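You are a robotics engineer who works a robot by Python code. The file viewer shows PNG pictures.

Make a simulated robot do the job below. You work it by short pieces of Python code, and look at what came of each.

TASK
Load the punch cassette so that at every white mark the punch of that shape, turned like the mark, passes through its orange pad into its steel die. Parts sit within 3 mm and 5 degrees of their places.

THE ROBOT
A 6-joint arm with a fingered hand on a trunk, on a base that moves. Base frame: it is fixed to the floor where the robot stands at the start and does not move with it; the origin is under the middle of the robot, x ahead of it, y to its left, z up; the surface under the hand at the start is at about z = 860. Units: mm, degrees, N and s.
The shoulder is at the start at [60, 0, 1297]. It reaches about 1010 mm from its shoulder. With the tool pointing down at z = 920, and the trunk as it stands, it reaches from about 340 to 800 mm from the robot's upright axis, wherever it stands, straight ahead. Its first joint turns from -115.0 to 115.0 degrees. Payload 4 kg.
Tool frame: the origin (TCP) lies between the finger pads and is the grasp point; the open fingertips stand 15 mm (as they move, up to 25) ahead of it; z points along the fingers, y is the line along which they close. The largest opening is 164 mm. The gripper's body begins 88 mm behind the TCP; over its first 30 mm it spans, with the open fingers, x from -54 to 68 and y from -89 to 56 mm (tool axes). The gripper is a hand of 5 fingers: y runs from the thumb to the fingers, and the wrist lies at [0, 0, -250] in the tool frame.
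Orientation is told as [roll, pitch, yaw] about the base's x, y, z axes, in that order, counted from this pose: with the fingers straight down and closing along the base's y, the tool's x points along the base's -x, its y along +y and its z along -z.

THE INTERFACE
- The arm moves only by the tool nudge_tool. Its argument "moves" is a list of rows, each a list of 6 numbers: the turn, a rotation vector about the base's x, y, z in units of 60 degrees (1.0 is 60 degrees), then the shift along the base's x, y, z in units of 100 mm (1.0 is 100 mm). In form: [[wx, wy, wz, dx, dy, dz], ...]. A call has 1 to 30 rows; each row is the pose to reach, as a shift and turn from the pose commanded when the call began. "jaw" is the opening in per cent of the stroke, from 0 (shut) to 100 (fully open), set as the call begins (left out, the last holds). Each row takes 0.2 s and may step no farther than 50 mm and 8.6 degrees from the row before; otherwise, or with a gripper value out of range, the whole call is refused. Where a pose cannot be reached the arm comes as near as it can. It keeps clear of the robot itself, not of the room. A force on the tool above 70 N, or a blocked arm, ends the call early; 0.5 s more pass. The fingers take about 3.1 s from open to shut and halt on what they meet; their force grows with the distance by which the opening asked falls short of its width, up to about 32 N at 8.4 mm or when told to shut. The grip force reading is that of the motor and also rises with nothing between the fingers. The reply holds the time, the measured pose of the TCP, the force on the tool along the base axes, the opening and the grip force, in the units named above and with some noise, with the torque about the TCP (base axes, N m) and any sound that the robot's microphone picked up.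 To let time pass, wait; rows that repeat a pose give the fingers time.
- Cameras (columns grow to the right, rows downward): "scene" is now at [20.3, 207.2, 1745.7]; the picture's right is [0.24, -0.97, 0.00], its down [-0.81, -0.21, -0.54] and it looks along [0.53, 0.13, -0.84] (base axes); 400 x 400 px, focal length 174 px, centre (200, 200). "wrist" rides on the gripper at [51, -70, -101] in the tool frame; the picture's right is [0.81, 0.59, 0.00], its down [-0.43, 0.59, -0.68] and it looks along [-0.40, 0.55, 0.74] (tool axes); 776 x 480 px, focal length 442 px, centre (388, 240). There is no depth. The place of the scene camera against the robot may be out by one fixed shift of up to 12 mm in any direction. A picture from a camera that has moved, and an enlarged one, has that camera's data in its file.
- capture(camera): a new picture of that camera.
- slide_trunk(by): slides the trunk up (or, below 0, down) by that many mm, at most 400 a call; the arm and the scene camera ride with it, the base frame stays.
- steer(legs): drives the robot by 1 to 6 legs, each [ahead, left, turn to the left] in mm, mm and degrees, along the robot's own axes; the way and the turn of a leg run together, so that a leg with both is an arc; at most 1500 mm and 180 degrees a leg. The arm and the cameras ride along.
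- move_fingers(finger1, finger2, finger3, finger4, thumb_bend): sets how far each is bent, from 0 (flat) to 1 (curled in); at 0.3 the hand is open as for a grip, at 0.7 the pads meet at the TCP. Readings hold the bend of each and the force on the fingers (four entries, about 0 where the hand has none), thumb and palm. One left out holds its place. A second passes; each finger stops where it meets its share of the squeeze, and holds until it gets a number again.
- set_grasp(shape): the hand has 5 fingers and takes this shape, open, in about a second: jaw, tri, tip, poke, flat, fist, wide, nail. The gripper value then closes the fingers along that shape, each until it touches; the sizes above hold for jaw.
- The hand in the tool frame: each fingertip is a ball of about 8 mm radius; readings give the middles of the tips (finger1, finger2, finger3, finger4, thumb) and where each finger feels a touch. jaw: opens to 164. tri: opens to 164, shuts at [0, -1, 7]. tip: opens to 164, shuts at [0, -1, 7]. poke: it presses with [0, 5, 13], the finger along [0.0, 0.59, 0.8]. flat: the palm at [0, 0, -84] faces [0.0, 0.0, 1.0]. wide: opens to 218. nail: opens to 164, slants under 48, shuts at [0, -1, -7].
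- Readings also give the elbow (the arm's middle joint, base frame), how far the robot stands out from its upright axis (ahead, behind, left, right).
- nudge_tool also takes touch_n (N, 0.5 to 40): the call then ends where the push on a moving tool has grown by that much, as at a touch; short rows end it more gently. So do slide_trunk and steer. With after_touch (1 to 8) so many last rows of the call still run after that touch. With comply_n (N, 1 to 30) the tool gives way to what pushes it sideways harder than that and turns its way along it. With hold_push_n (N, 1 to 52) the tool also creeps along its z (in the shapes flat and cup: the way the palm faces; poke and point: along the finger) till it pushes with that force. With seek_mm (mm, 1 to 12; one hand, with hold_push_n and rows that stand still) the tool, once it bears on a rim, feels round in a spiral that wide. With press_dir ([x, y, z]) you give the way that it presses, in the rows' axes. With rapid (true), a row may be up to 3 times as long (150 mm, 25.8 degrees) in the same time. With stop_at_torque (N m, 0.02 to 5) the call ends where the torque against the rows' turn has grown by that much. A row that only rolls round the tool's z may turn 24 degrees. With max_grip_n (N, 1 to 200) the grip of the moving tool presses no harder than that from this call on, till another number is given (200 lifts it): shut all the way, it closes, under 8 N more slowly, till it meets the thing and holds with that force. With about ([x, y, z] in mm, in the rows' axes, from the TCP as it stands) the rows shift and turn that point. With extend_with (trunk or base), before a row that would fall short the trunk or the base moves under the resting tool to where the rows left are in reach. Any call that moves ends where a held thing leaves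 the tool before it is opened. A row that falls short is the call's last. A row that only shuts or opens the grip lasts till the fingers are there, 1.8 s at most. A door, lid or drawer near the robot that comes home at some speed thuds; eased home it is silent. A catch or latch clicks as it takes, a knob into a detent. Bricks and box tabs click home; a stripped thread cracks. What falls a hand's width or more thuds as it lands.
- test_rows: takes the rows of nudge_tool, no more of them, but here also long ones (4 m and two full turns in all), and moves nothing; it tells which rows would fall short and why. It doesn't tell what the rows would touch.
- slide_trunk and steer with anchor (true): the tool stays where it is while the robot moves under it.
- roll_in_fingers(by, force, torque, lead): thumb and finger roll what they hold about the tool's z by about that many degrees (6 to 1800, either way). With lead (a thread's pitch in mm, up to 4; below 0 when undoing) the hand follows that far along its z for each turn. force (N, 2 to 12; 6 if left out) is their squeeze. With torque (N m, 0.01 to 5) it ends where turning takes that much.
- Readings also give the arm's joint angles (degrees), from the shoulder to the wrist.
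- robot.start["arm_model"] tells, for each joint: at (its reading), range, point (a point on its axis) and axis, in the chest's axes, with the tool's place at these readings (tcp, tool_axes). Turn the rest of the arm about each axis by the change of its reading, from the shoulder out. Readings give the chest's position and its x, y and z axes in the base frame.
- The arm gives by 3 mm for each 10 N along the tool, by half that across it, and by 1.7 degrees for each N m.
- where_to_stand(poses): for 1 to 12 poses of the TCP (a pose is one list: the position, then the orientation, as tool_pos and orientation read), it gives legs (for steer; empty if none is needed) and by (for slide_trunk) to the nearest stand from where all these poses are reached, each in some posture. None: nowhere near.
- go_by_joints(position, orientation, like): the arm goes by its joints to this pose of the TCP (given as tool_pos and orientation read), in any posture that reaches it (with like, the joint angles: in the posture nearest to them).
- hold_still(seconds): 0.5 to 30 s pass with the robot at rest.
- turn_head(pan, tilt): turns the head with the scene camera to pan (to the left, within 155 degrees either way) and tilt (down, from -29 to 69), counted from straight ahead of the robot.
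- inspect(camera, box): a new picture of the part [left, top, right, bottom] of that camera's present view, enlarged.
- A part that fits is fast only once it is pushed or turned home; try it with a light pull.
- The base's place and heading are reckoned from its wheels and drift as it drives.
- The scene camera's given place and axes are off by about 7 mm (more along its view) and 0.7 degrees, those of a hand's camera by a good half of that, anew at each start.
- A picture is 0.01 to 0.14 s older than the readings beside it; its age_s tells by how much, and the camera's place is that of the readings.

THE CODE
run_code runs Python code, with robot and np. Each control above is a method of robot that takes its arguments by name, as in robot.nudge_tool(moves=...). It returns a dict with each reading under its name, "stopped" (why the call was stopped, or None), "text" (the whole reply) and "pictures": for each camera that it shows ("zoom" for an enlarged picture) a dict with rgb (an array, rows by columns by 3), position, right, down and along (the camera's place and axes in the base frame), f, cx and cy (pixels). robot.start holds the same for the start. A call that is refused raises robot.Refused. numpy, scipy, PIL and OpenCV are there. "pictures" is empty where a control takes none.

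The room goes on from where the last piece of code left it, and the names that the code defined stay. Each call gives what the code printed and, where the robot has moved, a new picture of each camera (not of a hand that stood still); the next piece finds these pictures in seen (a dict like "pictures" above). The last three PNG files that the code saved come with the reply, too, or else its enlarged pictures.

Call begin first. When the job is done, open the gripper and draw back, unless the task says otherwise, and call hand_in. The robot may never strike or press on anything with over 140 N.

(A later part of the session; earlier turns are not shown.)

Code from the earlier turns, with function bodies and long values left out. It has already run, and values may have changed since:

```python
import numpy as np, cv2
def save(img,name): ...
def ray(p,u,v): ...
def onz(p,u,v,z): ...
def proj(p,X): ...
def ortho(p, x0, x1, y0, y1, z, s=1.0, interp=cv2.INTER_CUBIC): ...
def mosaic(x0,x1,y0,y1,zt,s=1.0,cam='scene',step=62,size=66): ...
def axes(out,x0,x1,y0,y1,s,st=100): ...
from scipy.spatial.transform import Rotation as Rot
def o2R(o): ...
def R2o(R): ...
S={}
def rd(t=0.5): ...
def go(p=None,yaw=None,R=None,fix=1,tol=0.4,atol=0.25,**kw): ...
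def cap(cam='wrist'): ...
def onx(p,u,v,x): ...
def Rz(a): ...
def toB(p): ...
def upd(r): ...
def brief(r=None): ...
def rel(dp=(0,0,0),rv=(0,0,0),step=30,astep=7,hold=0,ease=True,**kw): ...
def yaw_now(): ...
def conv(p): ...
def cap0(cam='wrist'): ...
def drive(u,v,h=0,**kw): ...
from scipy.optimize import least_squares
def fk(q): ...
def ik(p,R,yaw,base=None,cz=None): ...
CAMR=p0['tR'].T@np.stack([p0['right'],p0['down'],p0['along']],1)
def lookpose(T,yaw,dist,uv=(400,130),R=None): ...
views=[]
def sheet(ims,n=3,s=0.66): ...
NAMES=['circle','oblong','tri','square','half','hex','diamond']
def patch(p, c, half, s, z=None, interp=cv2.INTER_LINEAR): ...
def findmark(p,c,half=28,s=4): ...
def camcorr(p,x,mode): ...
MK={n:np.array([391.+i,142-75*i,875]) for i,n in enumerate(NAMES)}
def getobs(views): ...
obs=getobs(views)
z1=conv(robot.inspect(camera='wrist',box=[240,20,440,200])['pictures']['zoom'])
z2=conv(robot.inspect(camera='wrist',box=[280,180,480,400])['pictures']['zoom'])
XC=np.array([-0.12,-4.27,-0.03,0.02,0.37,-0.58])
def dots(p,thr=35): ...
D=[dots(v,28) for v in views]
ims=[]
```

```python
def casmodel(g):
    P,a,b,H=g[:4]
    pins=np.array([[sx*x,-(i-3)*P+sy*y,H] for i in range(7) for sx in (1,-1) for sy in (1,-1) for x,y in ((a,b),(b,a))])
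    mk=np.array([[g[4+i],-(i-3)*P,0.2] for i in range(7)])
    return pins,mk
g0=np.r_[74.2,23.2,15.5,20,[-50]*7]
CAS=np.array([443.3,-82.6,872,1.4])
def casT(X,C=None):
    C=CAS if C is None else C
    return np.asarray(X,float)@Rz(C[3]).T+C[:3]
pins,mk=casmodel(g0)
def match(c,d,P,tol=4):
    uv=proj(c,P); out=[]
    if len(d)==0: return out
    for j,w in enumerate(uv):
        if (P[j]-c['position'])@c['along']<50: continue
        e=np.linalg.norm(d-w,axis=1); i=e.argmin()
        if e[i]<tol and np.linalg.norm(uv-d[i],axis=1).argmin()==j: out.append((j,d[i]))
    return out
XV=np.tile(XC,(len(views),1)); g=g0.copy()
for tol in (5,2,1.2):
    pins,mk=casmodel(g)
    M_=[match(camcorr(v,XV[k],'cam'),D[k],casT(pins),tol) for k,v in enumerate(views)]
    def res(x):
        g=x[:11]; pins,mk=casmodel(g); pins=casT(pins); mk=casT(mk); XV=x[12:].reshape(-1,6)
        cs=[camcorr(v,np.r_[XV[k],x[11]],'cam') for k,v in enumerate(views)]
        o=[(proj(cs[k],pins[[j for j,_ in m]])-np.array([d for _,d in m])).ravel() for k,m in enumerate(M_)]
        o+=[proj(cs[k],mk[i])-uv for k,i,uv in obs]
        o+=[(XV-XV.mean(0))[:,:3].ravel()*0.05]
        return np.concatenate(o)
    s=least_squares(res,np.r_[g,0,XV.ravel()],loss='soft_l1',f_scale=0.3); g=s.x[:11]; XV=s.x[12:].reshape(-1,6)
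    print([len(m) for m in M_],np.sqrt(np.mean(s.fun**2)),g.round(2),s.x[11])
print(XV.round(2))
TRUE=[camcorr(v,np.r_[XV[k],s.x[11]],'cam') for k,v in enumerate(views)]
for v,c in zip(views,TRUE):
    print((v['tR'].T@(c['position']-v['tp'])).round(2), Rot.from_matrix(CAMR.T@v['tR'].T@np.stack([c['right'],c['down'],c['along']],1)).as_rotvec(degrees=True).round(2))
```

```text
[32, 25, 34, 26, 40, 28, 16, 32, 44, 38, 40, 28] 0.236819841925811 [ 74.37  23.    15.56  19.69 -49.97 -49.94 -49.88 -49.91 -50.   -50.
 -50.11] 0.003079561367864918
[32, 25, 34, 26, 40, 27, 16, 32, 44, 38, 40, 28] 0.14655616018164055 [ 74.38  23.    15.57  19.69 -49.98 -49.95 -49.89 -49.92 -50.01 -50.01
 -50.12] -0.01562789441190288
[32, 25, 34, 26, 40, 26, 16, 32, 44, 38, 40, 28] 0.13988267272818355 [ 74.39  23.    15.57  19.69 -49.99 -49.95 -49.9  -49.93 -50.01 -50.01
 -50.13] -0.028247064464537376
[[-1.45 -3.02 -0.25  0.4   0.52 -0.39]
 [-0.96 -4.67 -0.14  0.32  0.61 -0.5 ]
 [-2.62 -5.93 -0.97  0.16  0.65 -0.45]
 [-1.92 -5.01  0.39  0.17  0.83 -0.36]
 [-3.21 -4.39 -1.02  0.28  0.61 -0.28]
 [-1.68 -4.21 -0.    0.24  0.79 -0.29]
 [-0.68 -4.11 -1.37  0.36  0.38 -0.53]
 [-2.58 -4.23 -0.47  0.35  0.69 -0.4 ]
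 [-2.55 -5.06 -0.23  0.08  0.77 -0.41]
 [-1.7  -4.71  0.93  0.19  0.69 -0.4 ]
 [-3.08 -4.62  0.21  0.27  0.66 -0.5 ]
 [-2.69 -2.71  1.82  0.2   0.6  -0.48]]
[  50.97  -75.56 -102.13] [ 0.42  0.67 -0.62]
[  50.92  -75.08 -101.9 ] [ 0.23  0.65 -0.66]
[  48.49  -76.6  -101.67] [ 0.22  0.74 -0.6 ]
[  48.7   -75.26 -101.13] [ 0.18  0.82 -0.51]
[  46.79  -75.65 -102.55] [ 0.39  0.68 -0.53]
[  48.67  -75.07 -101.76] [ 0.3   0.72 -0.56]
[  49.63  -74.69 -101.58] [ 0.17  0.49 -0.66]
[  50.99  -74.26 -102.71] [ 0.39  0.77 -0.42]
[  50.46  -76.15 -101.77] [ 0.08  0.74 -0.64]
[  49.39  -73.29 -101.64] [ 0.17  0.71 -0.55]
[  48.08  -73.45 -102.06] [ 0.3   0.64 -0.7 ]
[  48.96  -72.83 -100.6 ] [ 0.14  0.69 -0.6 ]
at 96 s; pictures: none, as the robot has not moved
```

```python
G=g.copy(); PINS,MKS=casmodel(G)
def res(x):
    C=x[6:10]; pins=casT(PINS,C); mk=casT(MKS,C)
    cs=[camcorr(v,x[:6],MODE) for v in views]
    o=[(proj(cs[k],pins[[j for j,_ in m]])-np.array([d for _,d in m])).ravel() for k,m in enumerate(M_)]
    o+=[proj(cs[k],mk[i])-uv for k,i,uv in obs]
    return np.r_[np.concatenate(o),x[2]*5]
for MODE in ('tool','cam'):
    s=least_squares(res,np.r_[XC,CAS]); print(MODE,np.sqrt(np.mean(s.fun**2)),s.x.round(2))
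XC=s.x[:6].copy(); CAS=s.x[6:10].copy()
go([520,-100,1020],yaw=-90,fix=0)
upd(robot.set_grasp(shape='jaw'))
def mf(f1=None,f2=None,f3=None,f4=None,th=None):
    kw={k:float(v) for k,v in zip(['finger1','finger2','finger3','finger4','thumb_bend'],[f1,f2,f3,f4,th]) if v is not None}
    return upd(robot.move_fingers(**kw))
ims=[]
for b in (0.0,0.15,0.3,0.4,0.5,0.55,0.6,0.65):
    r=mf(b,b,b,b,b); r=rd(0.5); print(b,r['bend'],r['fingertips'])
mf(0.3,0.3,0.3,0.3,0.3)
for b in (0.7,0.8,0.9,1.0):
    r=mf(th=b); r=rd(0.5); print(b,r['bend'],r['fingertips'][4],r['finger forces'])
ims.append(cap0()['rgb'])
mf(th=0.3)
for b in (0.7,0.8,0.9,1.0):
    r=mf(f2=b); r=rd(0.5); print(b,r['bend'],r['fingertips'][1],r['finger forces'])
ims.append(cap0()['rgb'])
save(sheet(ims,2,1),'a.png')
```

```text
tool 1.0590330488931328 [-9.5000e-01 -4.1100e+00  3.0000e-02  4.4000e-01  3.7000e-01 -6.5000e-01
  4.4384e+02 -8.3850e+01  8.7001e+02  1.3300e+00]
cam 0.9745930580955353 [-5.4000e-01 -3.7500e+00 -1.0000e-02  1.6000e-01  3.3000e-01 -4.3000e-01
  4.4331e+02 -8.2790e+01  8.7210e+02  1.3300e+00]
0.0 [0.0, 0.0, 0.0, 0.04, 0.0] [[111.1, -37.0, -10.6], [69.3, 94.9, -11.0], [-69.6, 95.5, -10.9], [-110.9, -35.6, -9.9], [-0.3, -118.8, -12.9]]
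0.15 [0.15, 0.14, 0.15, 0.15, 0.0] [[103.0, -32.9, -3.7], [63.8, 87.8, -3.5], [-64.1, 87.8, -4.2], [-103.2, -32.8, -4.1], [0.6, -107.8, -5.1]]
0.3 [0.3, 0.3, 0.3, 0.3, 0.3] [[85.0, -28.2, 6.6], [53.0, 72.1, 5.8], [-52.7, 73.3, 7.3], [-85.6, -27.8, 5.5], [-0.1, -90.3, 6.7]]
0.4 [0.4, 0.4, 0.4, 0.4, 0.39] [[65.8, -22.4, 7.2], [41.3, 56.9, 6.7], [-40.7, 57.1, 7.2], [-66.0, -21.8, 7.3], [-0.3, -69.6, 5.9]]
0.5 [0.5, 0.5, 0.5, 0.5, 0.5] [[46.7, -14.4, 6.9], [28.9, 39.8, 6.7], [-28.7, 39.7, 7.3], [-47.3, -14.7, 6.8], [-0.3, -49.0, 6.5]]
0.55 [0.55, 0.55, 0.55, 0.55, 0.55] [[37.1, -11.8, 7.2], [23.7, 31.2, 6.3], [-24.1, 32.2, 7.0], [-36.3, -12.1, 7.4], [0.4, -39.0, 7.4]]
0.6 [0.6, 0.6, 0.6, 0.6, 0.6] [[27.3, -9.2, 8.1], [17.6, 23.3, 5.7], [-17.8, 22.7, 6.7], [-26.8, -8.9, 7.2], [-0.1, -27.9, 5.6]]
0.65 [0.65, 0.65, 0.65, 0.65, 0.65] [[17.1, -5.7, 7.4], [11.7, 14.6, 6.4], [-8.8, 14.9, 6.8], [-17.5, -6.1, 6.7], [0.7, -18.5, 6.4]]
0.7 [0.3, 0.3, 0.3, 0.3, 0.7] [0.0, -7.5, 6.5] [0.0, 0.1, 0.0, 0.1, 0.0, 0.0]
0.8 [0.3, 0.3, 0.3, 0.3, 0.79] [0.1, 8.6, -6.3] [0.0, 0.1, 0.0, 0.0, 0.1, 0.0]
0.9 [0.3, 0.3, 0.3, 0.3, 0.89] [0.4, 21.0, -22.0] [0.0, 0.1, 0.1, 0.0, 0.1, 0.1]
1.0 [0.3, 0.3, 0.3, 0.3, 0.99] [0.1, 28.1, -36.1] [0.0, 0.1, 0.0, 0.0, 0.1, 0.0]
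0.7 [0.3, 0.61, 0.3, 0.3, 0.32] [12.4, 18.1, 10.9] [0.0, 0.1, 0.0, 0.0, 0.0, 0.0]
0.8 [0.3, 0.8, 0.3, 0.3, 0.31] [-5.1, -5.9, -8.1] [0.0, 0.1, 0.0, 0.0, 0.0, 0.0]
0.9 [0.3, 0.9, 0.3, 0.3, 0.31] [-10.7, -14.5, -27.5] [0.1, 0.0, 0.1, 0.1, 0.0, 0.1]
1.0 [0.3, 1.0, 0.3, 0.3, 0.31] [-12.4, -16.9, -46.9] [0.1, 0.0, 0.0, 0.0, 0.0, 0.1]
at 127 s; pictures: scene, wrist, a.png
```

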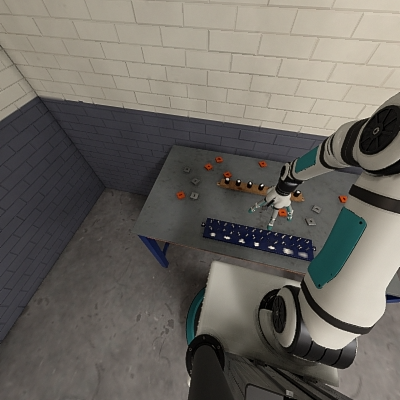

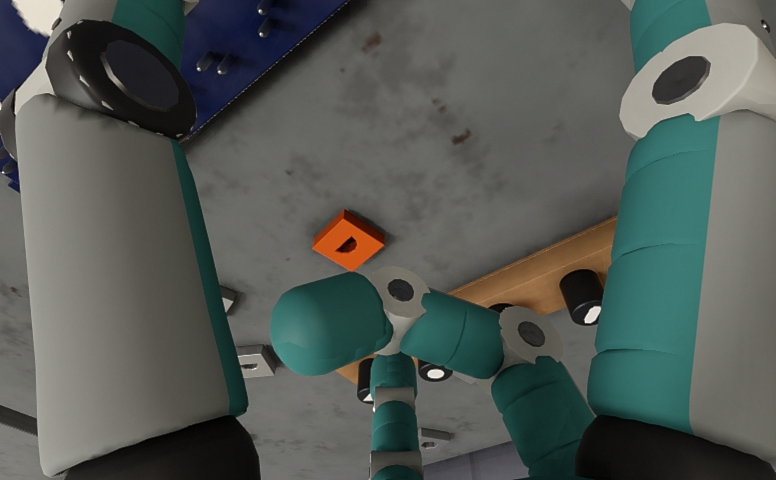

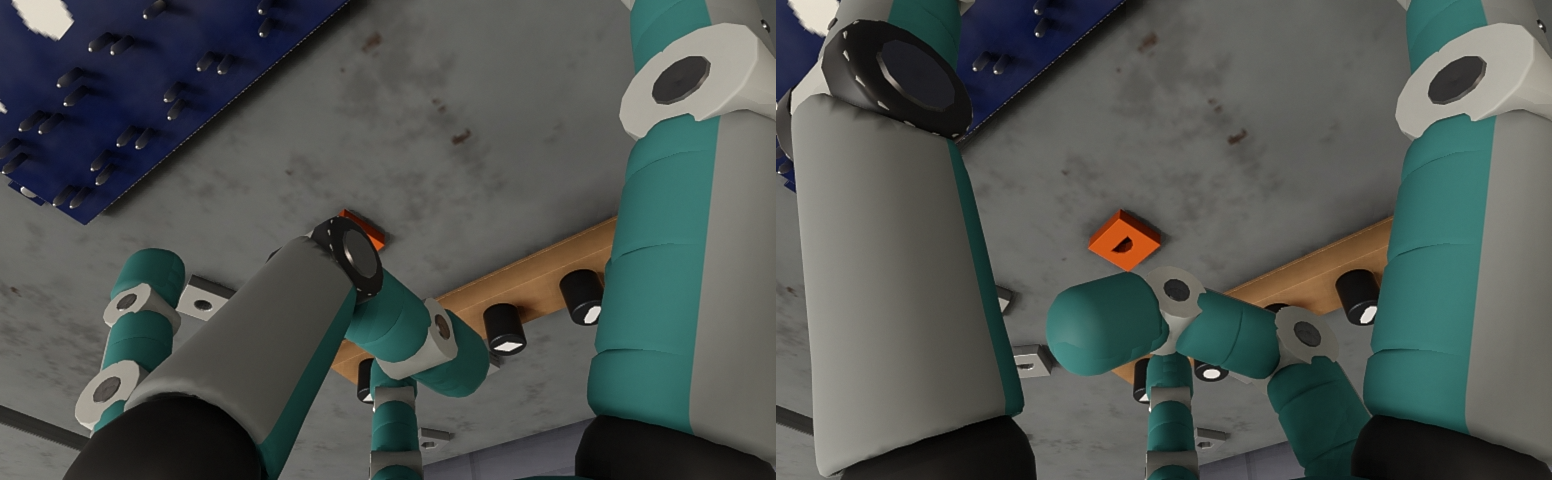

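```python
def cap(cam='wrist'):
    p=cap0(cam)
    return camcorr(p,XC,'cam') if cam=='wrist' else p
def zoom(c,X,half=40,p=None):
    # enlarged wrist picture about world point X
    uv=proj(c,X); d=(np.array(X)-c['position'])@c['along']; h=max(half*c['f']/d,40); w=h*776/480
    l=float(np.clip(uv[0]-w,0,776-2*w)); t=float(np.clip(uv[1]-h,0,480-2*h))
    z=conv(robot.inspect(camera='wrist',box=[int(l),int(t),int(l+2*w),int(t+2*h)])['pictures']['zoom'])
    return camcorr(z,XC,'cam')
def b_of_r(r): return 0.7-(r-8)/205
mf(0,0.3,0,0.3,0); mf(0,0.3,0,0.3,0)
shots=[]
for T,psi in [((596,-368,868),-20),((596,-368,868),-110),((619,-215,868),10),((619,-215,868),-100)]:
    p,R=lookpose(T,psi-54,220,(388,150)); r=go(p,yaw=psi-54,fix=0); rd()
    c=cap(); z=zoom(c,T); shots.append((c,z)); print(brief())
save(sheet([s_[1]['rgb'] for s_ in shots],2,1),'a.png')
```

```text
t=134 p=[567.5, -358.9, 956.4] o=[0.1, -0.1, -74.6] F=[0.3, 0.0, 0.4] M=[0.0, -0.05, -0.03] open=124.1 grip=0.2 q=[28.2, 46.2, 0.0, 98.0, 0.1, 35.6, -43.5] stop=None
t=138 p=[608.1, -344.3, 956.8] o=[-0.1, 0.1, -163.8] F=[-0.2, -0.2, 0.1] M=[0.03, 0.01, -0.01] open=124.1 grip=0.0 q=[25.1, 49.3, 0.0, 91.6, 0.1, 38.9, 48.8] stop=None
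t=143 p=[592.8, -220.5, 953.0] o=[0.1, 0.2, -44.2] F=[0.1, 0.1, -0.0] M=[0.02, -0.01, 0.0] open=124.1 grip=0.0 q=[13.5, 43.8, 0.0, 103.4, 0.4, 32.7, -59.5] stop=None
t=148 p=[621.5, -187.5, 957.1] o=[0.3, -0.3, -153.6] F=[-0.0, -0.5, 0.2] M=[0.01, 0.01, 0.01] open=124.1 grip=0.0 q=[9.2, 45.8, 0.0, 98.7, -0.6, 35.4, 55.1] stop=None
at 148 s; pictures: scene, wrist, a.png
```

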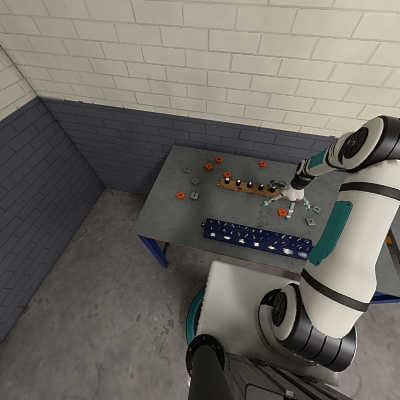

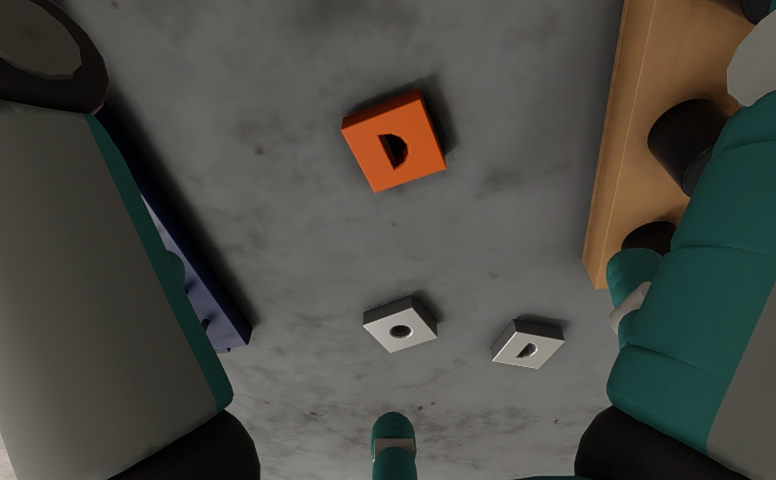

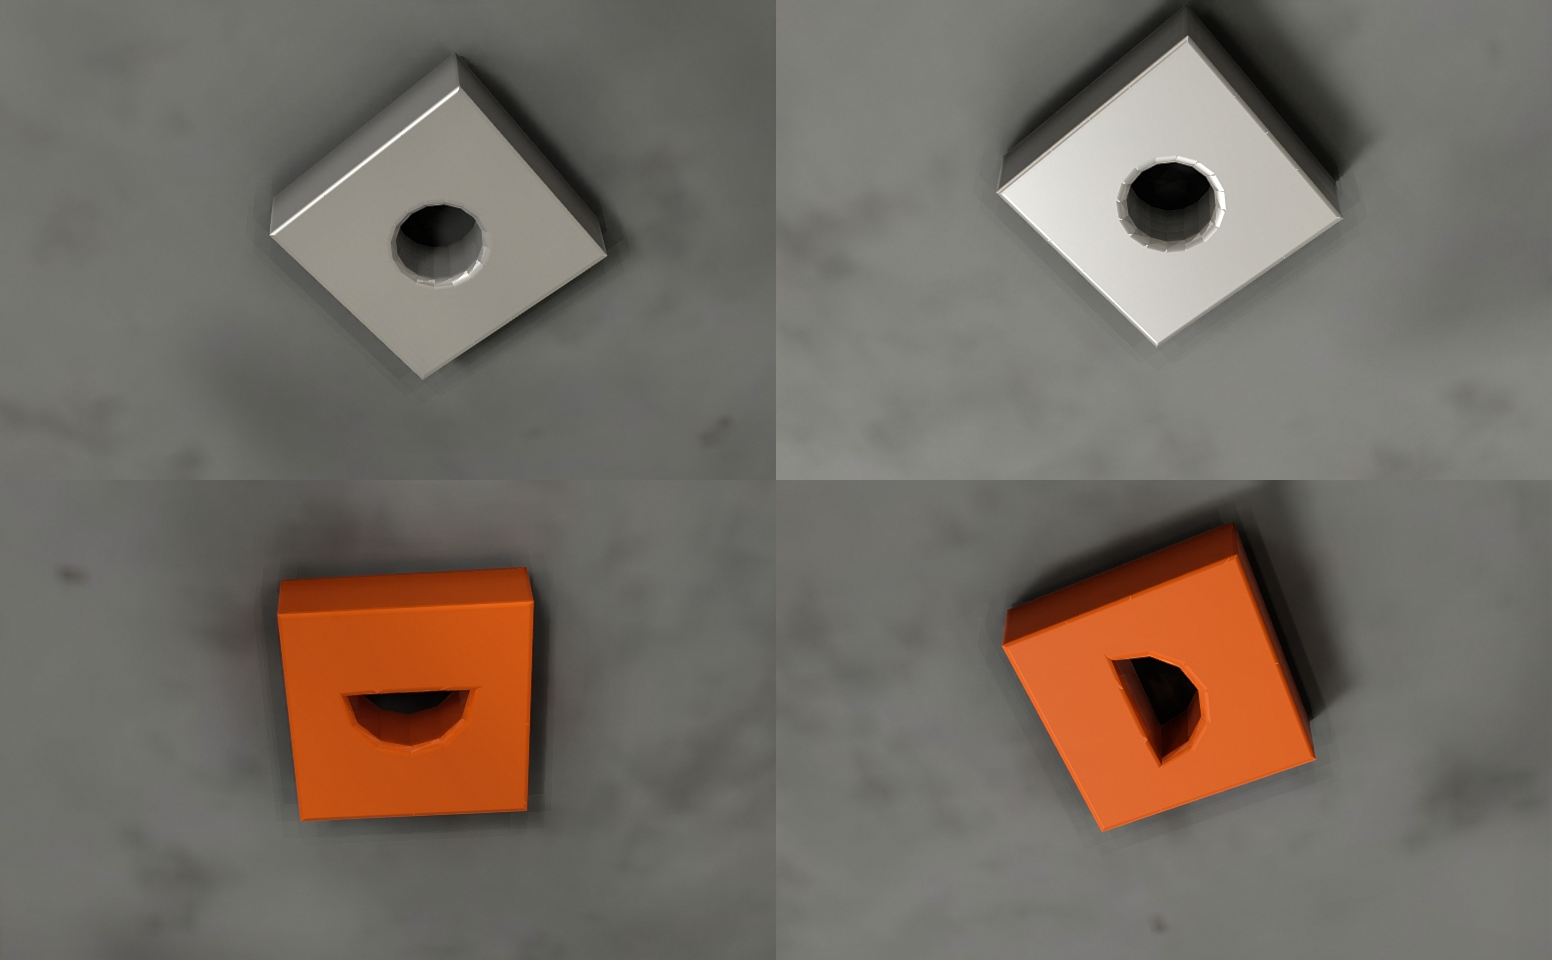

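```python
from scipy.ndimage import map_coordinates, gaussian_filter
def boxpts(w,h):
    a=w/2; top=np.array([[a,a,0],[-a,a,0],[-a,-a,0],[a,-a,0]],float); return top,top-[0,0,h]
def boxedges(c,pos,R,w,h,bottom=True):
    # visible edges as (A,B,weight) in the box frame (origin: middle of the top face)
    top,bot=boxpts(w,h); cam=R.T@(c['position']-pos); E=[]; vis=[]
    for i in range(4):
        j=(i+1)%4; E.append((top[i],top[j],1.0)); m=(top[i]+top[j])/2; n=m/np.linalg.norm(m)
        d=cam-m; vis.append(d@n/np.linalg.norm(d)>0.10)
    if bottom:
        for i in range(4):
            j=(i+1)%4
            if vis[i]: E.append((bot[i],bot[j],0.5))
            if vis[i]!=vis[i-1]: E.append((top[i],bot[i],0.5))
    return E
def smooth(c,sig):
    k=('sm',sig)
    if k not in c: c[k]=cv2.GaussianBlur(c['rgb'].astype(np.float32),(0,0),sig)
    return c[k]
def tealmask(c):
    if 'teal' not in c:
        f=c['rgb'].astype(int); m=((f[...,1]>f[...,0]*1.35+8)&(f[...,1]>f[...,2]*0.85)).astype(np.uint8)
        m=cv2.morphologyEx(m,cv2.MORPH_OPEN,np.ones((3,3),np.uint8)); c['teal']=cv2.dilate(m,np.ones((9,9),np.uint8))>0
    return c['teal']
def edgesearch(c,P,T,rng,sig=1.0,minG=1.5,chan=None):
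    # P: world points, T: world tangents; returns found pixel, normal, ok
    uv=proj(c,P); t=proj(c,P+T*0.1)-uv; t/=np.linalg.norm(t,axis=1)[:,None]; n=np.stack([-t[:,1],t[:,0]],1)
    sc=c['f']/((P-c['position'])@c['along']).mean(); Rr=max(2.5,rng*sc); ss=np.arange(-Rr,Rr+0.01,0.5)
    im=smooth(c,sig) if chan is None else chan; prof=0
    for o in (-2,0,2):
        Q=(uv[:,None]+n[:,None]*ss[None,:,None]+t[:,None]*o-0.5).astype(np.float32)
        prof=prof+cv2.remap(im,Q[...,0],Q[...,1],cv2.INTER_LINEAR,borderMode=cv2.BORDER_REPLICATE).reshape(len(uv),len(ss),-1)/3
    gr=np.linalg.norm(np.gradient(prof,0.5,axis=1),axis=2)
    k=(gr*np.exp(-0.5*(ss/(Rr*0.8))**2)).argmax(1); ii=np.arange(len(k)); kk=np.clip(k,1,len(ss)-2)
    a,b,d=gr[ii,kk-1],gr[ii,kk],gr[ii,kk+1]; off=np.clip(0.5*(a-d)/np.minimum(a-2*b+d,-1e-6),-1,1)
    Q=uv+n*(ss[kk]+off*0.5)[:,None]; H,Wd=c['rgb'].shape[:2]
    ok=(k==kk)&(b>minG)&(Q[:,0]>3)&(Q[:,0]<Wd-3)&(Q[:,1]>3)&(Q[:,1]<H-3)
    tm=tealmask(c); ok&=~tm[np.clip(Q[:,1].astype(int),0,H-1),np.clip(Q[:,0].astype(int),0,Wd-1)]
    return Q,n,ok,sc
def fitbox(cs,x0,free,w=40,h=12,ranges=(3,1.5,0.8,0.5),Rb=None,bottom=True,prior=None):
    # x=[x,y,ztop,rx,ry,yaw,w,h]
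    x=np.array(list(x0)+[w,h],float) if len(x0)==6 else np.array(x0,float); free=list(free); xi=x.copy()
    Rb=np.eye(3) if Rb is None else Rb
    def pose(x): return x[:3],Rb@Rot.from_euler('xyz',x[3:6],degrees=True).as_matrix()
    for rng in ranges:
        data=[]
        for c in cs:
            pos,R=pose(x); E=boxedges(c,pos,R,x[6],x[7],bottom); L=[];T=[];Wt=[]
            for A,B,wt in E:
                ln=np.linalg.norm(B-A); f=np.linspace(1.5/ln,1-1.5/ln,max(3,int(ln/1.5)))
                L+=list((A+(B-A)*f[:,None])/[x[6],x[6],x[7]]); T+=[(B-A)/ln]*len(f); Wt+=[wt]*len(f)
            L=np.array(L);T=np.array(T);Wt=np.array(Wt)
            Q,n,ok,sc=edgesearch(c,(L*[x[6],x[6],x[7]])@R.T+pos,T@R.T,rng)
            data.append((c,L[ok],Q[ok],n[ok],Wt[ok]/sc,ok.mean()))
        def res(y):
            z=x.copy(); z[free]=y; pos,R=pose(z)
            o=[((proj(c,(L*[z[6],z[6],z[7]])@R.T+pos)-Q)*n).sum(1)*Wt for c,L,Q,n,Wt,_ in data]
            if prior is not None: o.append((z-xi)*np.array(prior))
            return np.concatenate(o)
        s=least_squares(res,x[free],loss='cauchy',f_scale=max(0.12,rng/5)); x[free]=s.x
    return x,float(np.median(np.abs(s.fun))),float(np.mean(np.abs(s.fun)<0.3)*np.mean([d[5] for d in data]))
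def drawbox(c,x,Rb=None,im=None,col=(0,255,0)):
    im=c['rgb'].copy() if im is None else im; Rb=np.eye(3) if Rb is None else Rb
    R=Rb@Rot.from_euler('xyz',x[3:6],degrees=True).as_matrix()
    for A,B,wt in boxedges(c,x[:3],R,x[6],x[7]):
        a,b=(proj(c,np.array([A,B])@R.T+x[:3])-0.5)*16
        cv2.line(im,tuple(int(k) for k in a),tuple(int(k) for k in b),col,1,cv2.LINE_AA,4)
    return im
def coarse(c,T,half=30,w=40,yaws=None):
    s=2; im,ok,X,Y=patch(c,np.array(T,float),half+34,s); f=cv2.GaussianBlur(im.astype(np.float32),(0,0),1.0)
    gx=cv2.Sobel(f,cv2.CV_32F,0,1)/8; gy=cv2.Sobel(f,cv2.CV_32F,1,0)/8; okk=cv2.erode(ok.astype(np.uint8),np.ones((7,7),np.uint8))
    best=(-1,)
    for a in (np.arange(0,90,2.) if yaws is None else yaws):
        tot=1.0
        for k in range(4):
            an=np.radians(a+90*k); n=np.array([np.cos(an),np.sin(an)]); t=np.array([-n[1],n[0]])
            gm=np.sqrt(np.clip(np.linalg.norm(gx*n[0]+gy*n[1],axis=2)-np.linalg.norm(gx*t[0]+gy*t[1],axis=2),0,12))*okk
            K=np.zeros((121,121),np.float32)
            for q in np.linspace(-0.46,0.46,60):
                d=n*w/2+t*w*q; K[int(round(60-d[0]*s)),int(round(60-d[1]*s))]+=1/60
            tot=tot*(0.2+cv2.filter2D(gm.astype(np.float32),-1,K,borderType=cv2.BORDER_CONSTANT))
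        tot[np.hypot(X-T[0],Y-T[1])>half]=0
        i=np.unravel_index(tot.argmax(),tot.shape)
        if tot[i]>best[0]: best=(tot[i],X[i],Y[i],a)
    return best
ims=[]
for pair,T in (((0,1),(596,-368,872)),((2,3),(619,-215,872))):
    for k in pair:
        b=coarse(shots[k][1],T); x,e,q=fitbox([shots[k][1]],[b[1],b[2],872,0,0,b[3]],[0,1,5]); 
        x,e,q=fitbox([shots[k][1]],x,[0,1,2,5,7],ranges=(2,1,0.6)); print(np.round(b,1),x.round(2),e,q)
        ims.append(drawbox(shots[k][1],x))
    x,e,q=fitbox([shots[k][1] for k in pair],x,[0,1,2,5,6,7]); print('both',x.round(2),e,q)
save(sheet(ims,2,1),'a.png')
```

```text
[ 179.4  596.8 -359.8   22. ] [ 598.83 -360.33  868.94    0.      0.     20.96   40.     11.81] 0.01604637548794625 1.0
[ 180.2  599.8 -359.8   20. ] [ 599.13 -361.84  867.89    0.      0.     20.8    40.     11.95] 0.019231773445298025 1.0
both [ 599.26 -361.28  868.79    0.      0.     20.82   39.85   11.98] 0.066959420822914 0.8488372093023255
[ 179.9  615.2 -212.2   14. ] [ 617.25 -211.87  868.74    0.      0.     13.44   40.     11.59] 0.01731492881439373 1.0
[ 180.   619.8 -209.2   14. ] [ 619.25 -211.93  867.46    0.      0.     13.45   40.     11.92] 0.02596936061928006 1.0
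both [ 619.15 -212.77  866.07    0.      0.     13.52   40.38   11.9 ] 0.03384898348615906 0.7847222222222223
at 148 s; pictures: a.png
```

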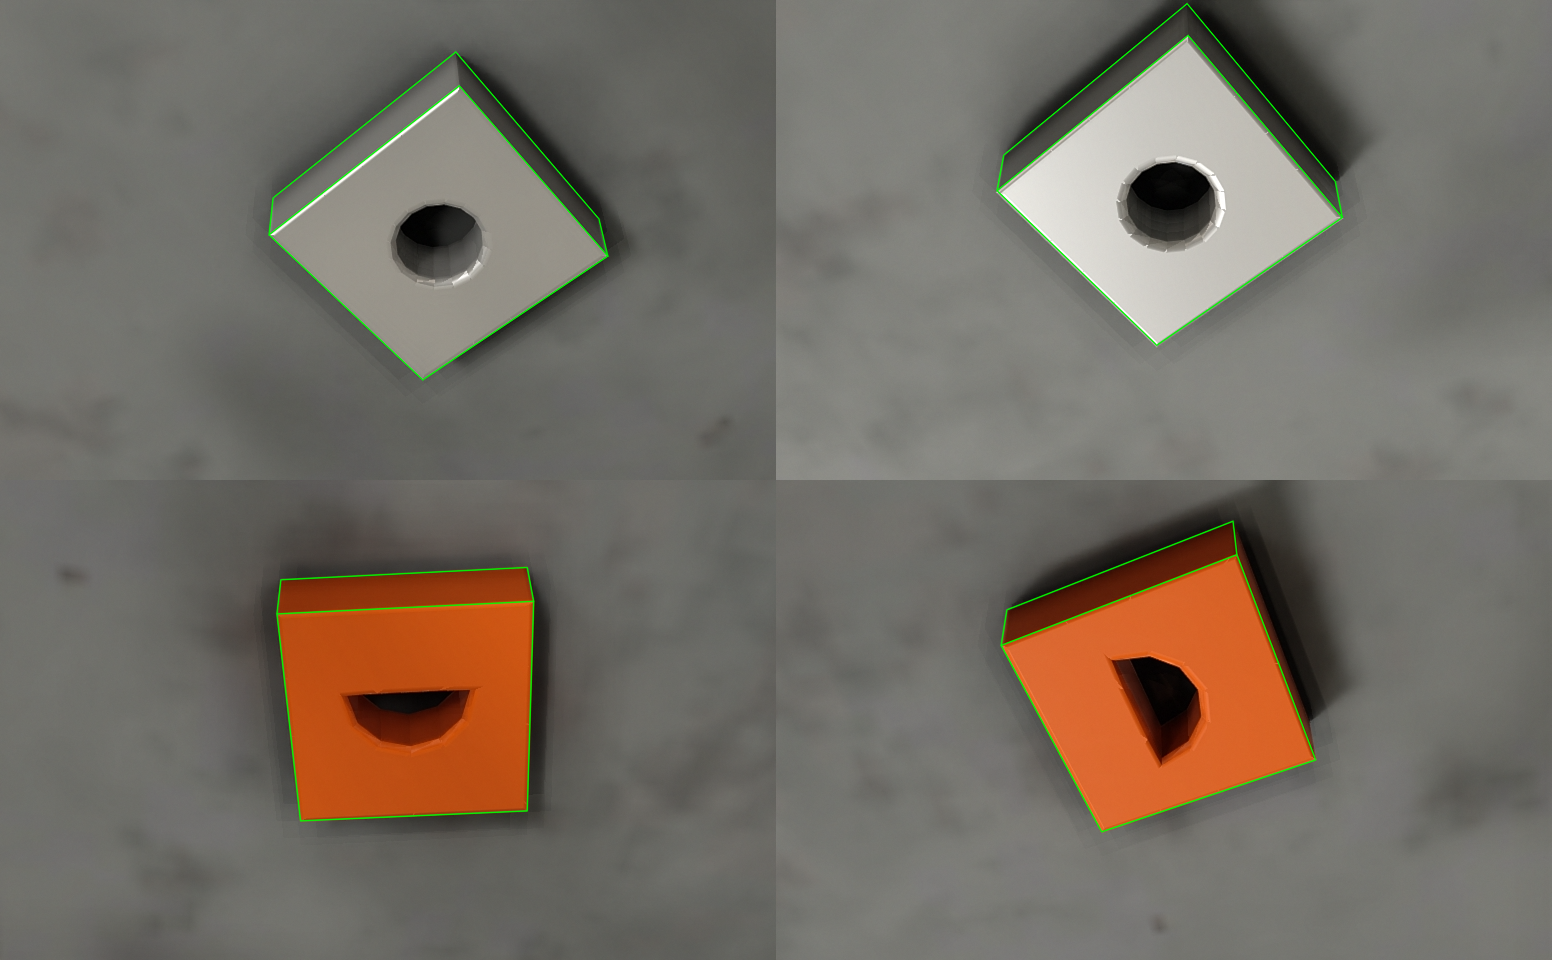

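```python
def CR(c): return np.stack([c['right'],c['down'],c['along']],1)
cv_=[camcorr(v,XC,'cam') for v in views]
HEt=np.mean([v['tR'].T@(v['position']-v['tp']) for v in cv_],0); HER=Rot.from_matrix([v['tR'].T@CR(v) for v in cv_]).mean().as_matrix(); print(HEt)
def toolof(c):
    R=CR(c)@HER.T; return c['position']-R@HEt,R
src=np.array([toB([*a,0])[:2] for a in [(706,-22),(645,120),(265,308),(506,-82)]]); dst=np.array([[599,-361],[618,-212],casT(MKS)[0,:2],casT(MKS)[6,:2]])
A_,_=cv2.estimateAffinePartial2D(src.astype(np.float32),dst.astype(np.float32),ransacReprojThreshold=50); print(A_,src@A_[:,:2].T+A_[:,2]-dst)
raw={'die_hex':(1010,178),'die_tri':(832,227),'die_half':(808,-8),'die_circle':(706,-22),'die_square':(484,752),'die_diamond':(454,640),'die_oblong':(370,561),
'pad_square':(888,420),'pad_half':(645,120),'pad_tri':(642,527),'pad_hex':(706,662),'pad_circle':(604,665),'pad_oblong':(312,623),'pad_diamond':(988,-91)}
PARTS={k:np.r_[A_[:,:2]@toB([*a,0])[:2]+A_[:,2],868] for k,a in raw.items()}
for k,v in PARTS.items(): print(k,v.round())
E1=np.array([np.cos(np.radians(36)),np.sin(np.radians(36)),0]); E2=np.array([np.cos(np.radians(126)),np.sin(np.radians(126)),0])
GP=E2*9.1+[0,0,7]     # middle between the two tips when shut on 40 mm, tool frame
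def grip_pose(X,psi):
    R=o2R([0,0,psi-54]); return np.array(X,float)-R@GP,R
TABLE=856.
psi=20.8-90
p,R=grip_pose([599,-361,TABLE+9+35],psi)
go([p[0],p[1],960],yaw=psi-54,fix=0)
mf(0,b_of_r(37),0,b_of_r(37),0)
go(p,yaw=psi-54); rd(); print(brief()); print(S['r']['fingertips'])
c=cap(); z=zoom(c,[599,-361,868])
x,e,q=fitbox([z],[599,-361,868,0,0,20.8],[0,1,2,5]); print(x.round(2),e,q)
tp,tR=toolof(c); print(tp,S['p'],tR.T@(x[:3]-tp),GP)
save(drawbox(z,x),'a.png')
```

```text
[  50.88968728  -74.19319054 -101.70627351]
[[ 0.98258415 -0.01903844 11.57135045]
 [ 0.01903844  0.98258415 11.56395842]] [[-1.15697696  0.86587638]
 [-0.74551071  2.50498795]
 [ 1.63130017  0.43641912]
 [ 0.27121125 -3.80729836]]
die_hex [ 955. -343.  868.]
die_tri [ 829. -212.  868.]
die_half [ 691. -399.  868.]
die_circle [ 598. -360.  868.]
die_square [797. 406. 868.]
die_diamond [716. 326. 868.]
die_oblong [605. 301. 868.]
pad_square [973. -77. 868.]
pad_half [ 617. -209.  868.]
pad_tri [818. 136. 868.]
pad_hex [940. 219. 868.]
pad_circle [855. 272. 868.]
pad_oblong [587. 383. 868.]
pad_diamond [ 802. -560.  868.]
t=154 p=[594.6, -352.2, 904.7] o=[-0.1, -0.1, -123.1] F=[0.1, -0.1, 0.2] M=[-0.01, -0.01, 0.01] open=124.1 grip=0.0 q=[26.3, 54.8, 0.0, 90.8, -0.3, 34.4, 7.2] stop=None
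[[111.6, -35.7, -11.1], [22.8, 30.8, 6.1], [-68.6, 94.5, -11.5], [-37.1, -11.6, 6.6], [-0.2, -118.8, -13.0]]
[ 600.2  -360.98  869.62    0.      0.     21.01   40.     12.  ] 0.038870503568401285 0.9931506849315068
[ 594.67954317 -353.82624226  906.2051504 ] [ 594.63651375 -352.21052869  904.7       ] [-2.79964359  8.51082375 36.60835195] [-5.3488458   7.36205465  7.        ]
at 154 s; pictures: scene, wrist, a.png
```

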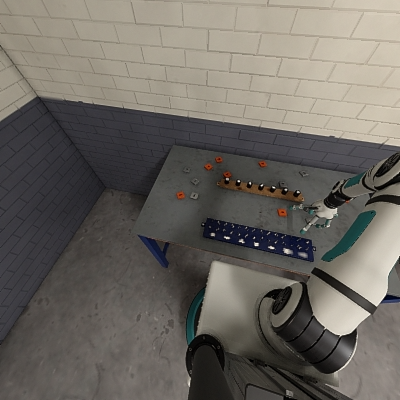

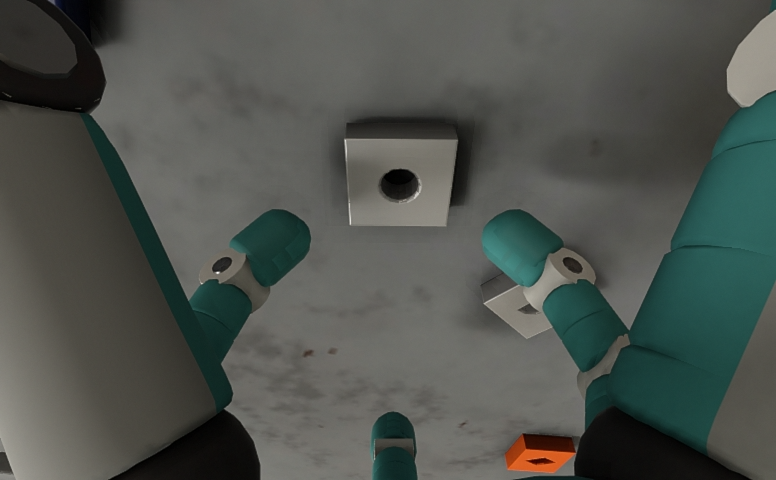

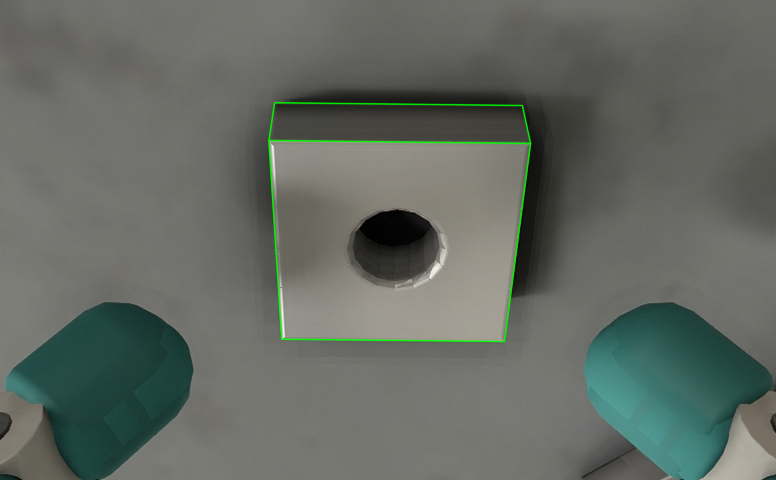

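```python
d=tR@(tR.T@(x[:3]-tp)-[GP[0],GP[1],3]); print(d)
z0=S['p'][2]
rel([d[0],d[1],0],hold=1); print(brief())
rel([0,0,d[2]+6],step=10,hold=1); print(brief())
r=rel([0,0,-10],step=1,ease=False,touch_n=2.5); print(r['text'])
rd(); print(brief(), S['p'][2]-z0)
c=cap(); z=zoom(c,[599,-361,868],45)
x,e,q=fitbox([z],x,[0,1,2,5]); print(x.round(2),e,q)
tp,tR=toolof(c); print(tp,S['p'],tR.T@(x[:3]-tp),GP)
im=drawbox(z,x)
for t in np.array(S['r']['fingertips'])[[1,3]]:
    X=tp+tR@t; uv=proj(z,X); cv2.circle(im,(int(uv[0]),int(uv[1])),int(8*z['f']/((X-z['position'])@z['along'])),(255,255,0),1)
save(im,'a.png')
```

```text
[  2.26196747   1.35713705 -33.62272102]
t=155 p=[597.5, -350.4, 906.0] o=[-0.1, -0.1, -123.1] F=[-0.3, 0.3, 0.6] M=[-0.0, 0.04, -0.01] open=124.1 grip=0.1 q=[26.0, 54.9, 0.0, 90.5, -0.3, 34.6, 7.5] stop=None
t=156 p=[596.4, -350.5, 878.0] o=[-0.1, -0.1, -123.1] F=[0.2, -0.2, 0.1] M=[-0.01, 0.01, 0.01] open=124.1 grip=0.0 q=[26.1, 58.2, 0.0, 89.2, -0.3, 32.6, 7.5] stop=None
time: 157.6
tool_pos: [692.4, 15.0, 876.1]
orientation: [0.1, -0.1, -91.3]
ft_force: [-0.7, 0.3, 1.1]
moment: [0.03, -0.05, 0.02]
opening: 124.1
grasp_force: 0.4
shape: fingers
bend: [0.0, 0.55, 0.0, 0.55, 0.0]
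finger forces: [0.0, 1.1, 0.1, 0.0, 0.0, 0.1]
fingertips: [[111.6, -35.7, -11.1], [21.7, 30.6, 7.1], [-68.6, 94.5, -11.5], [-37.1, -11.6, 6.6], [-0.2, -118.8, -13.0]]
touch: [-, [24.0, 29.3, 17.0], -, -, -]
joint angles: [26.1, 58.6, 0.0, 88.9, -0.2, 32.4, 7.3]
elbow: [441.4, -12.1, 1447.2]
joints allow a turn about the tool's z of: [160.0, -180.0]
trunk travel left (down, up): [-825.0, 165.0]
robot x, y, heading: [72.8, -75.6, 31.9]
stands out: [652.0, 348.0, 308.0, 375.0]
chest position: [72.4, -74.4, 1297.5]
chest axes: [[0.8487, 0.5289, -0.0017], [-0.5289, 0.8487, 0.0001], [0.0015, 0.0008, 1.0]]
head pan, tilt: [14.0, 57.1]
stopped in row 6: the force on the tool changed by as much as was asked; the commanded pose now lies on the row's line, as far along as the tool got
t=158 p=[596.5, -350.2, 875.6] o=[0.0, -0.2, -123.1] F=[-0.1, 0.3, 0.6] M=[0.0, 0.02, 0.03] open=124.1 grip=0.0 q=[26.1, 58.7, 0.0, 88.8, -0.3, 32.5, 7.5] stop=None -29.100000000000023
[ 600.76 -360.23  870.06    0.      0.     20.83   40.     12.  ] 0.04267634093634044 0.9863013698630136
[ 596.9492586  -351.41146998  876.5636888 ] [ 596.48069276 -350.17607452  875.6       ] [-5.2710735   8.01604653  6.52270497] [-5.3488458   7.36205465  7.        ]
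at 158 s; pictures: scene, wrist, a.png
```

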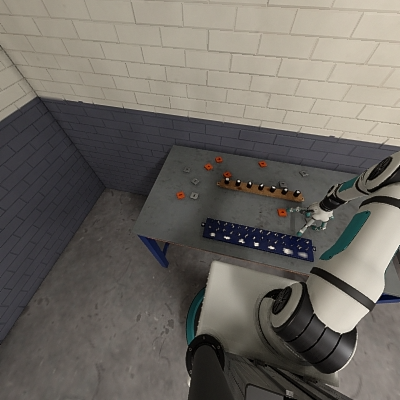

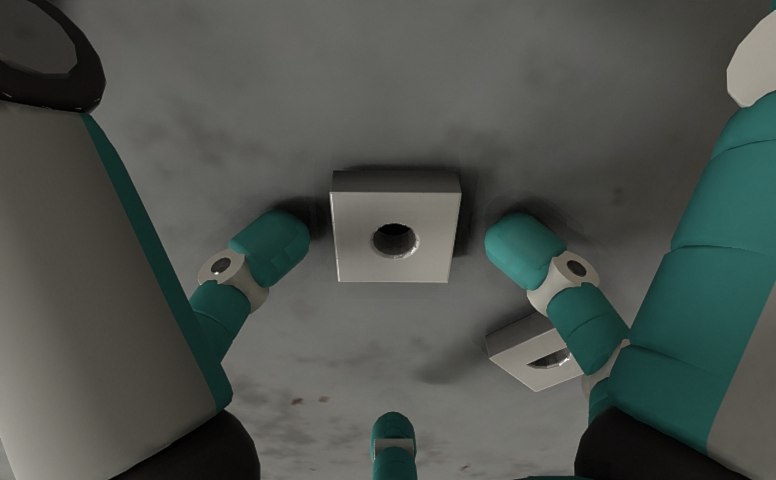

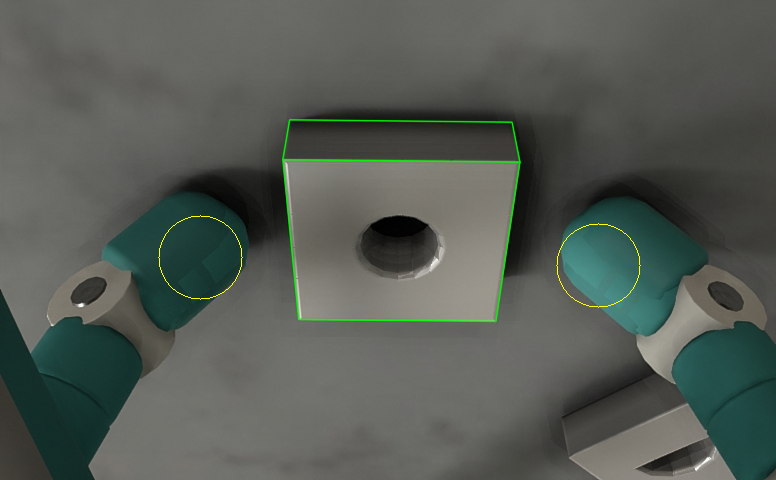

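```python
r=mf(f2=0.66,f4=0.66); r=rd(1.0); print(r['text'])
c=cap(); z=zoom(c,[599,-361,868],45)
x,e,q=fitbox([z],x,[0,1,2,3,4,5]); print(x.round(2),e,q)
tp,tR=toolof(c); print(tp,S['p'],tR.T@(x[:3]-tp),GP)
im=drawbox(z,x)
save(im,'a.png')
```

```text
time: 160.4
tool_pos: [693.2, 14.9, 880.0]
orientation: [0.3, -0.4, -91.4]
ft_force: [1.0, -1.6, 11.0]
mean force: [1.09, -1.69, 11.42]
moment: [-0.11, -0.05, -0.02]
opening: 124.1
grasp_force: 10.3
shape: fingers
bend: [0.0, 0.59, 0.0, 0.59, 0.0]
finger forces: [0.0, 8.9, 0.1, 10.7, 0.1, 0.0]
fingertips: [[111.6, -35.7, -11.1], [16.0, 21.4, 12.1], [-68.6, 94.5, -11.5], [-24.6, -9.0, 11.7], [-0.2, -118.8, -13.0]]
touch: [-, [13.4, 18.9, 15.1], -, [-22.9, -6.9, 16.3], -]
joint angles: [26.0, 58.2, 0.0, 88.9, -0.7, 32.6, 7.9]
elbow: [440.5, -8.1, 1448.2]
trunk travel left (down, up): [-825.0, 165.0]
robot x, y, heading: [72.8, -75.6, 31.9]
stands out: [639.0, 348.0, 308.0, 376.0]
chest position: [71.8, -74.6, 1296.2]
chest axes: [[0.8487, 0.5289, -0.001], [-0.5289, 0.8487, 0.0], [0.0009, 0.0005, 1.0]]
head pan, tilt: [14.0, 57.1]
[ 6.0125e+02 -3.5882e+02  8.6928e+02 -6.1000e-01  3.2000e-01  2.0300e+01
  4.0000e+01  1.2000e+01] 0.023289333599855903 0.8082191780821918
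[ 597.22426617 -350.89073924  881.13045094] [ 597.61178865 -351.57986299  880.        ] [-4.37251897  7.63829351 11.92431376] [-5.3488458   7.36205465  7.        ]
at 160 s; pictures: scene, wrist, a.png
```

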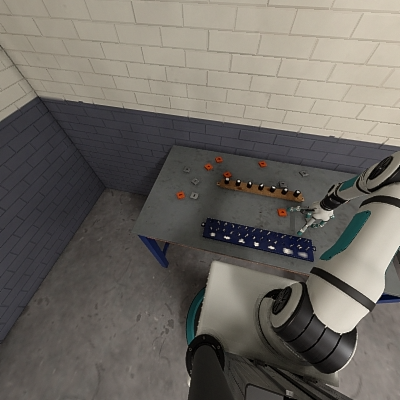

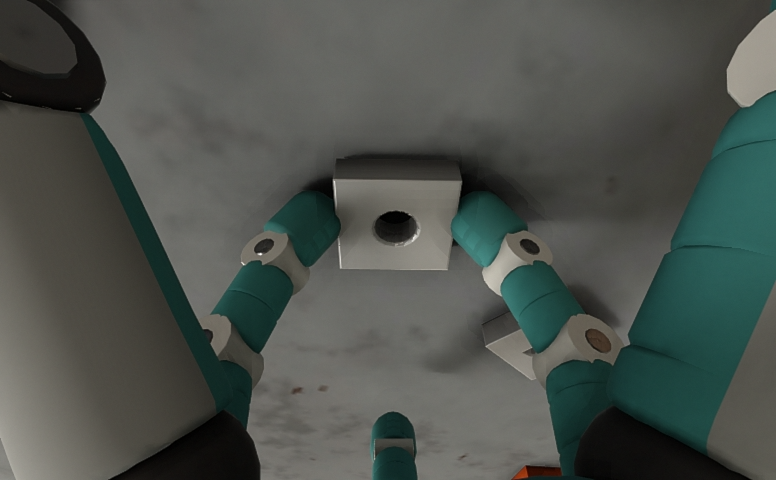

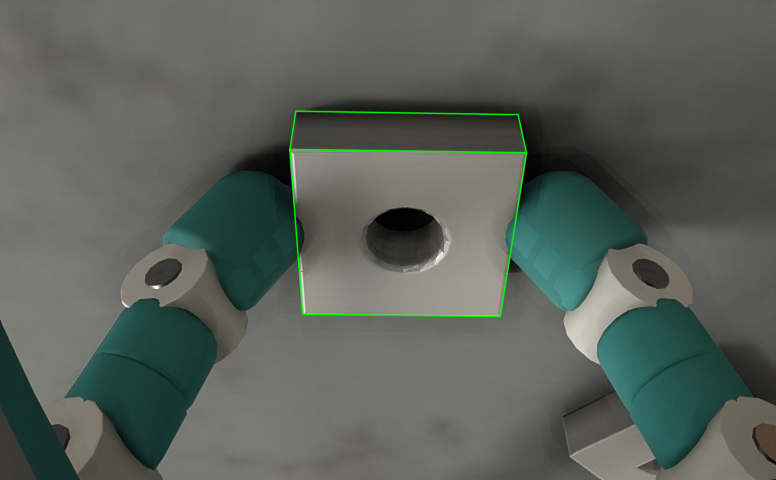

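```python
r=rel([0,0,10],step=2,ease=False,hold=2); print(r['text'])
c=cap(); z=zoom(c,x[:3]+[0,0,5],45); tp,tR=toolof(c)
x0=x.copy(); x0[:3]=tp+tR@np.array([-4.4,7.6,13])
x,e,q=fitbox([z],x0,[0,1,2,3,4,5],ranges=(4,2,1,0.5)); print(x.round(2),e,q)
print(tp,S['p'],tR.T@(x[:3]-tp),GP)
save(drawbox(z,x),'a.png')
```

```text
time: 161.9
tool_pos: [691.1, 15.4, 885.0]
orientation: [-0.1, -0.2, -91.4]
ft_force: [0.0, 1.4, -1.0]
mean force: [-0.18, -0.46, -1.43]
moment: [-0.01, 0.03, 0.04]
opening: 124.1
grasp_force: 5.1
shape: fingers
bend: [0.0, 0.59, 0.0, 0.58, 0.0]
finger forces: [0.0, 4.9, 0.0, 5.0, 0.0, 0.0]
fingertips: [[111.6, -35.7, -11.1], [16.0, 21.4, 12.1], [-68.6, 94.5, -11.5], [-24.9, -9.6, 13.6], [-0.2, -118.8, -13.0]]
touch: [-, [11.7, 17.7, 12.0], -, [-21.5, -5.9, 12.3], -]
joint angles: [26.1, 57.3, 0.0, 89.7, -0.3, 33.0, 7.4]
elbow: [438.6, -10.2, 1457.1]
joints allow a turn about the tool's z of: [160.0, -180.0]
trunk travel left (down, up): [-825.0, 165.0]
robot x, y, heading: [72.8, -75.6, 31.9]
stands out: [637.0, 348.0, 308.0, 375.0]
chest position: [72.9, -74.6, 1296.6]
chest axes: [[0.8487, 0.5289, -0.0019], [-0.5289, 0.8487, 0.0002], [0.0018, 0.0008, 1.0]]
head pan, tilt: [14.0, 57.1]
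[ 5.9885e+02 -3.5786e+02  8.7163e+02  5.1000e-01 -1.5700e+00  1.9730e+01
  4.0000e+01  1.2000e+01] 0.02264876767584143 0.821917808219178
[ 595.09232667 -350.26650484  885.33765208] [ 596.08782115 -350.05096697  885.        ] [-4.27005741  7.29563768 13.71432939] [-5.3488458   7.36205465  7.        ]
at 162 s; pictures: scene, wrist, a.png
```

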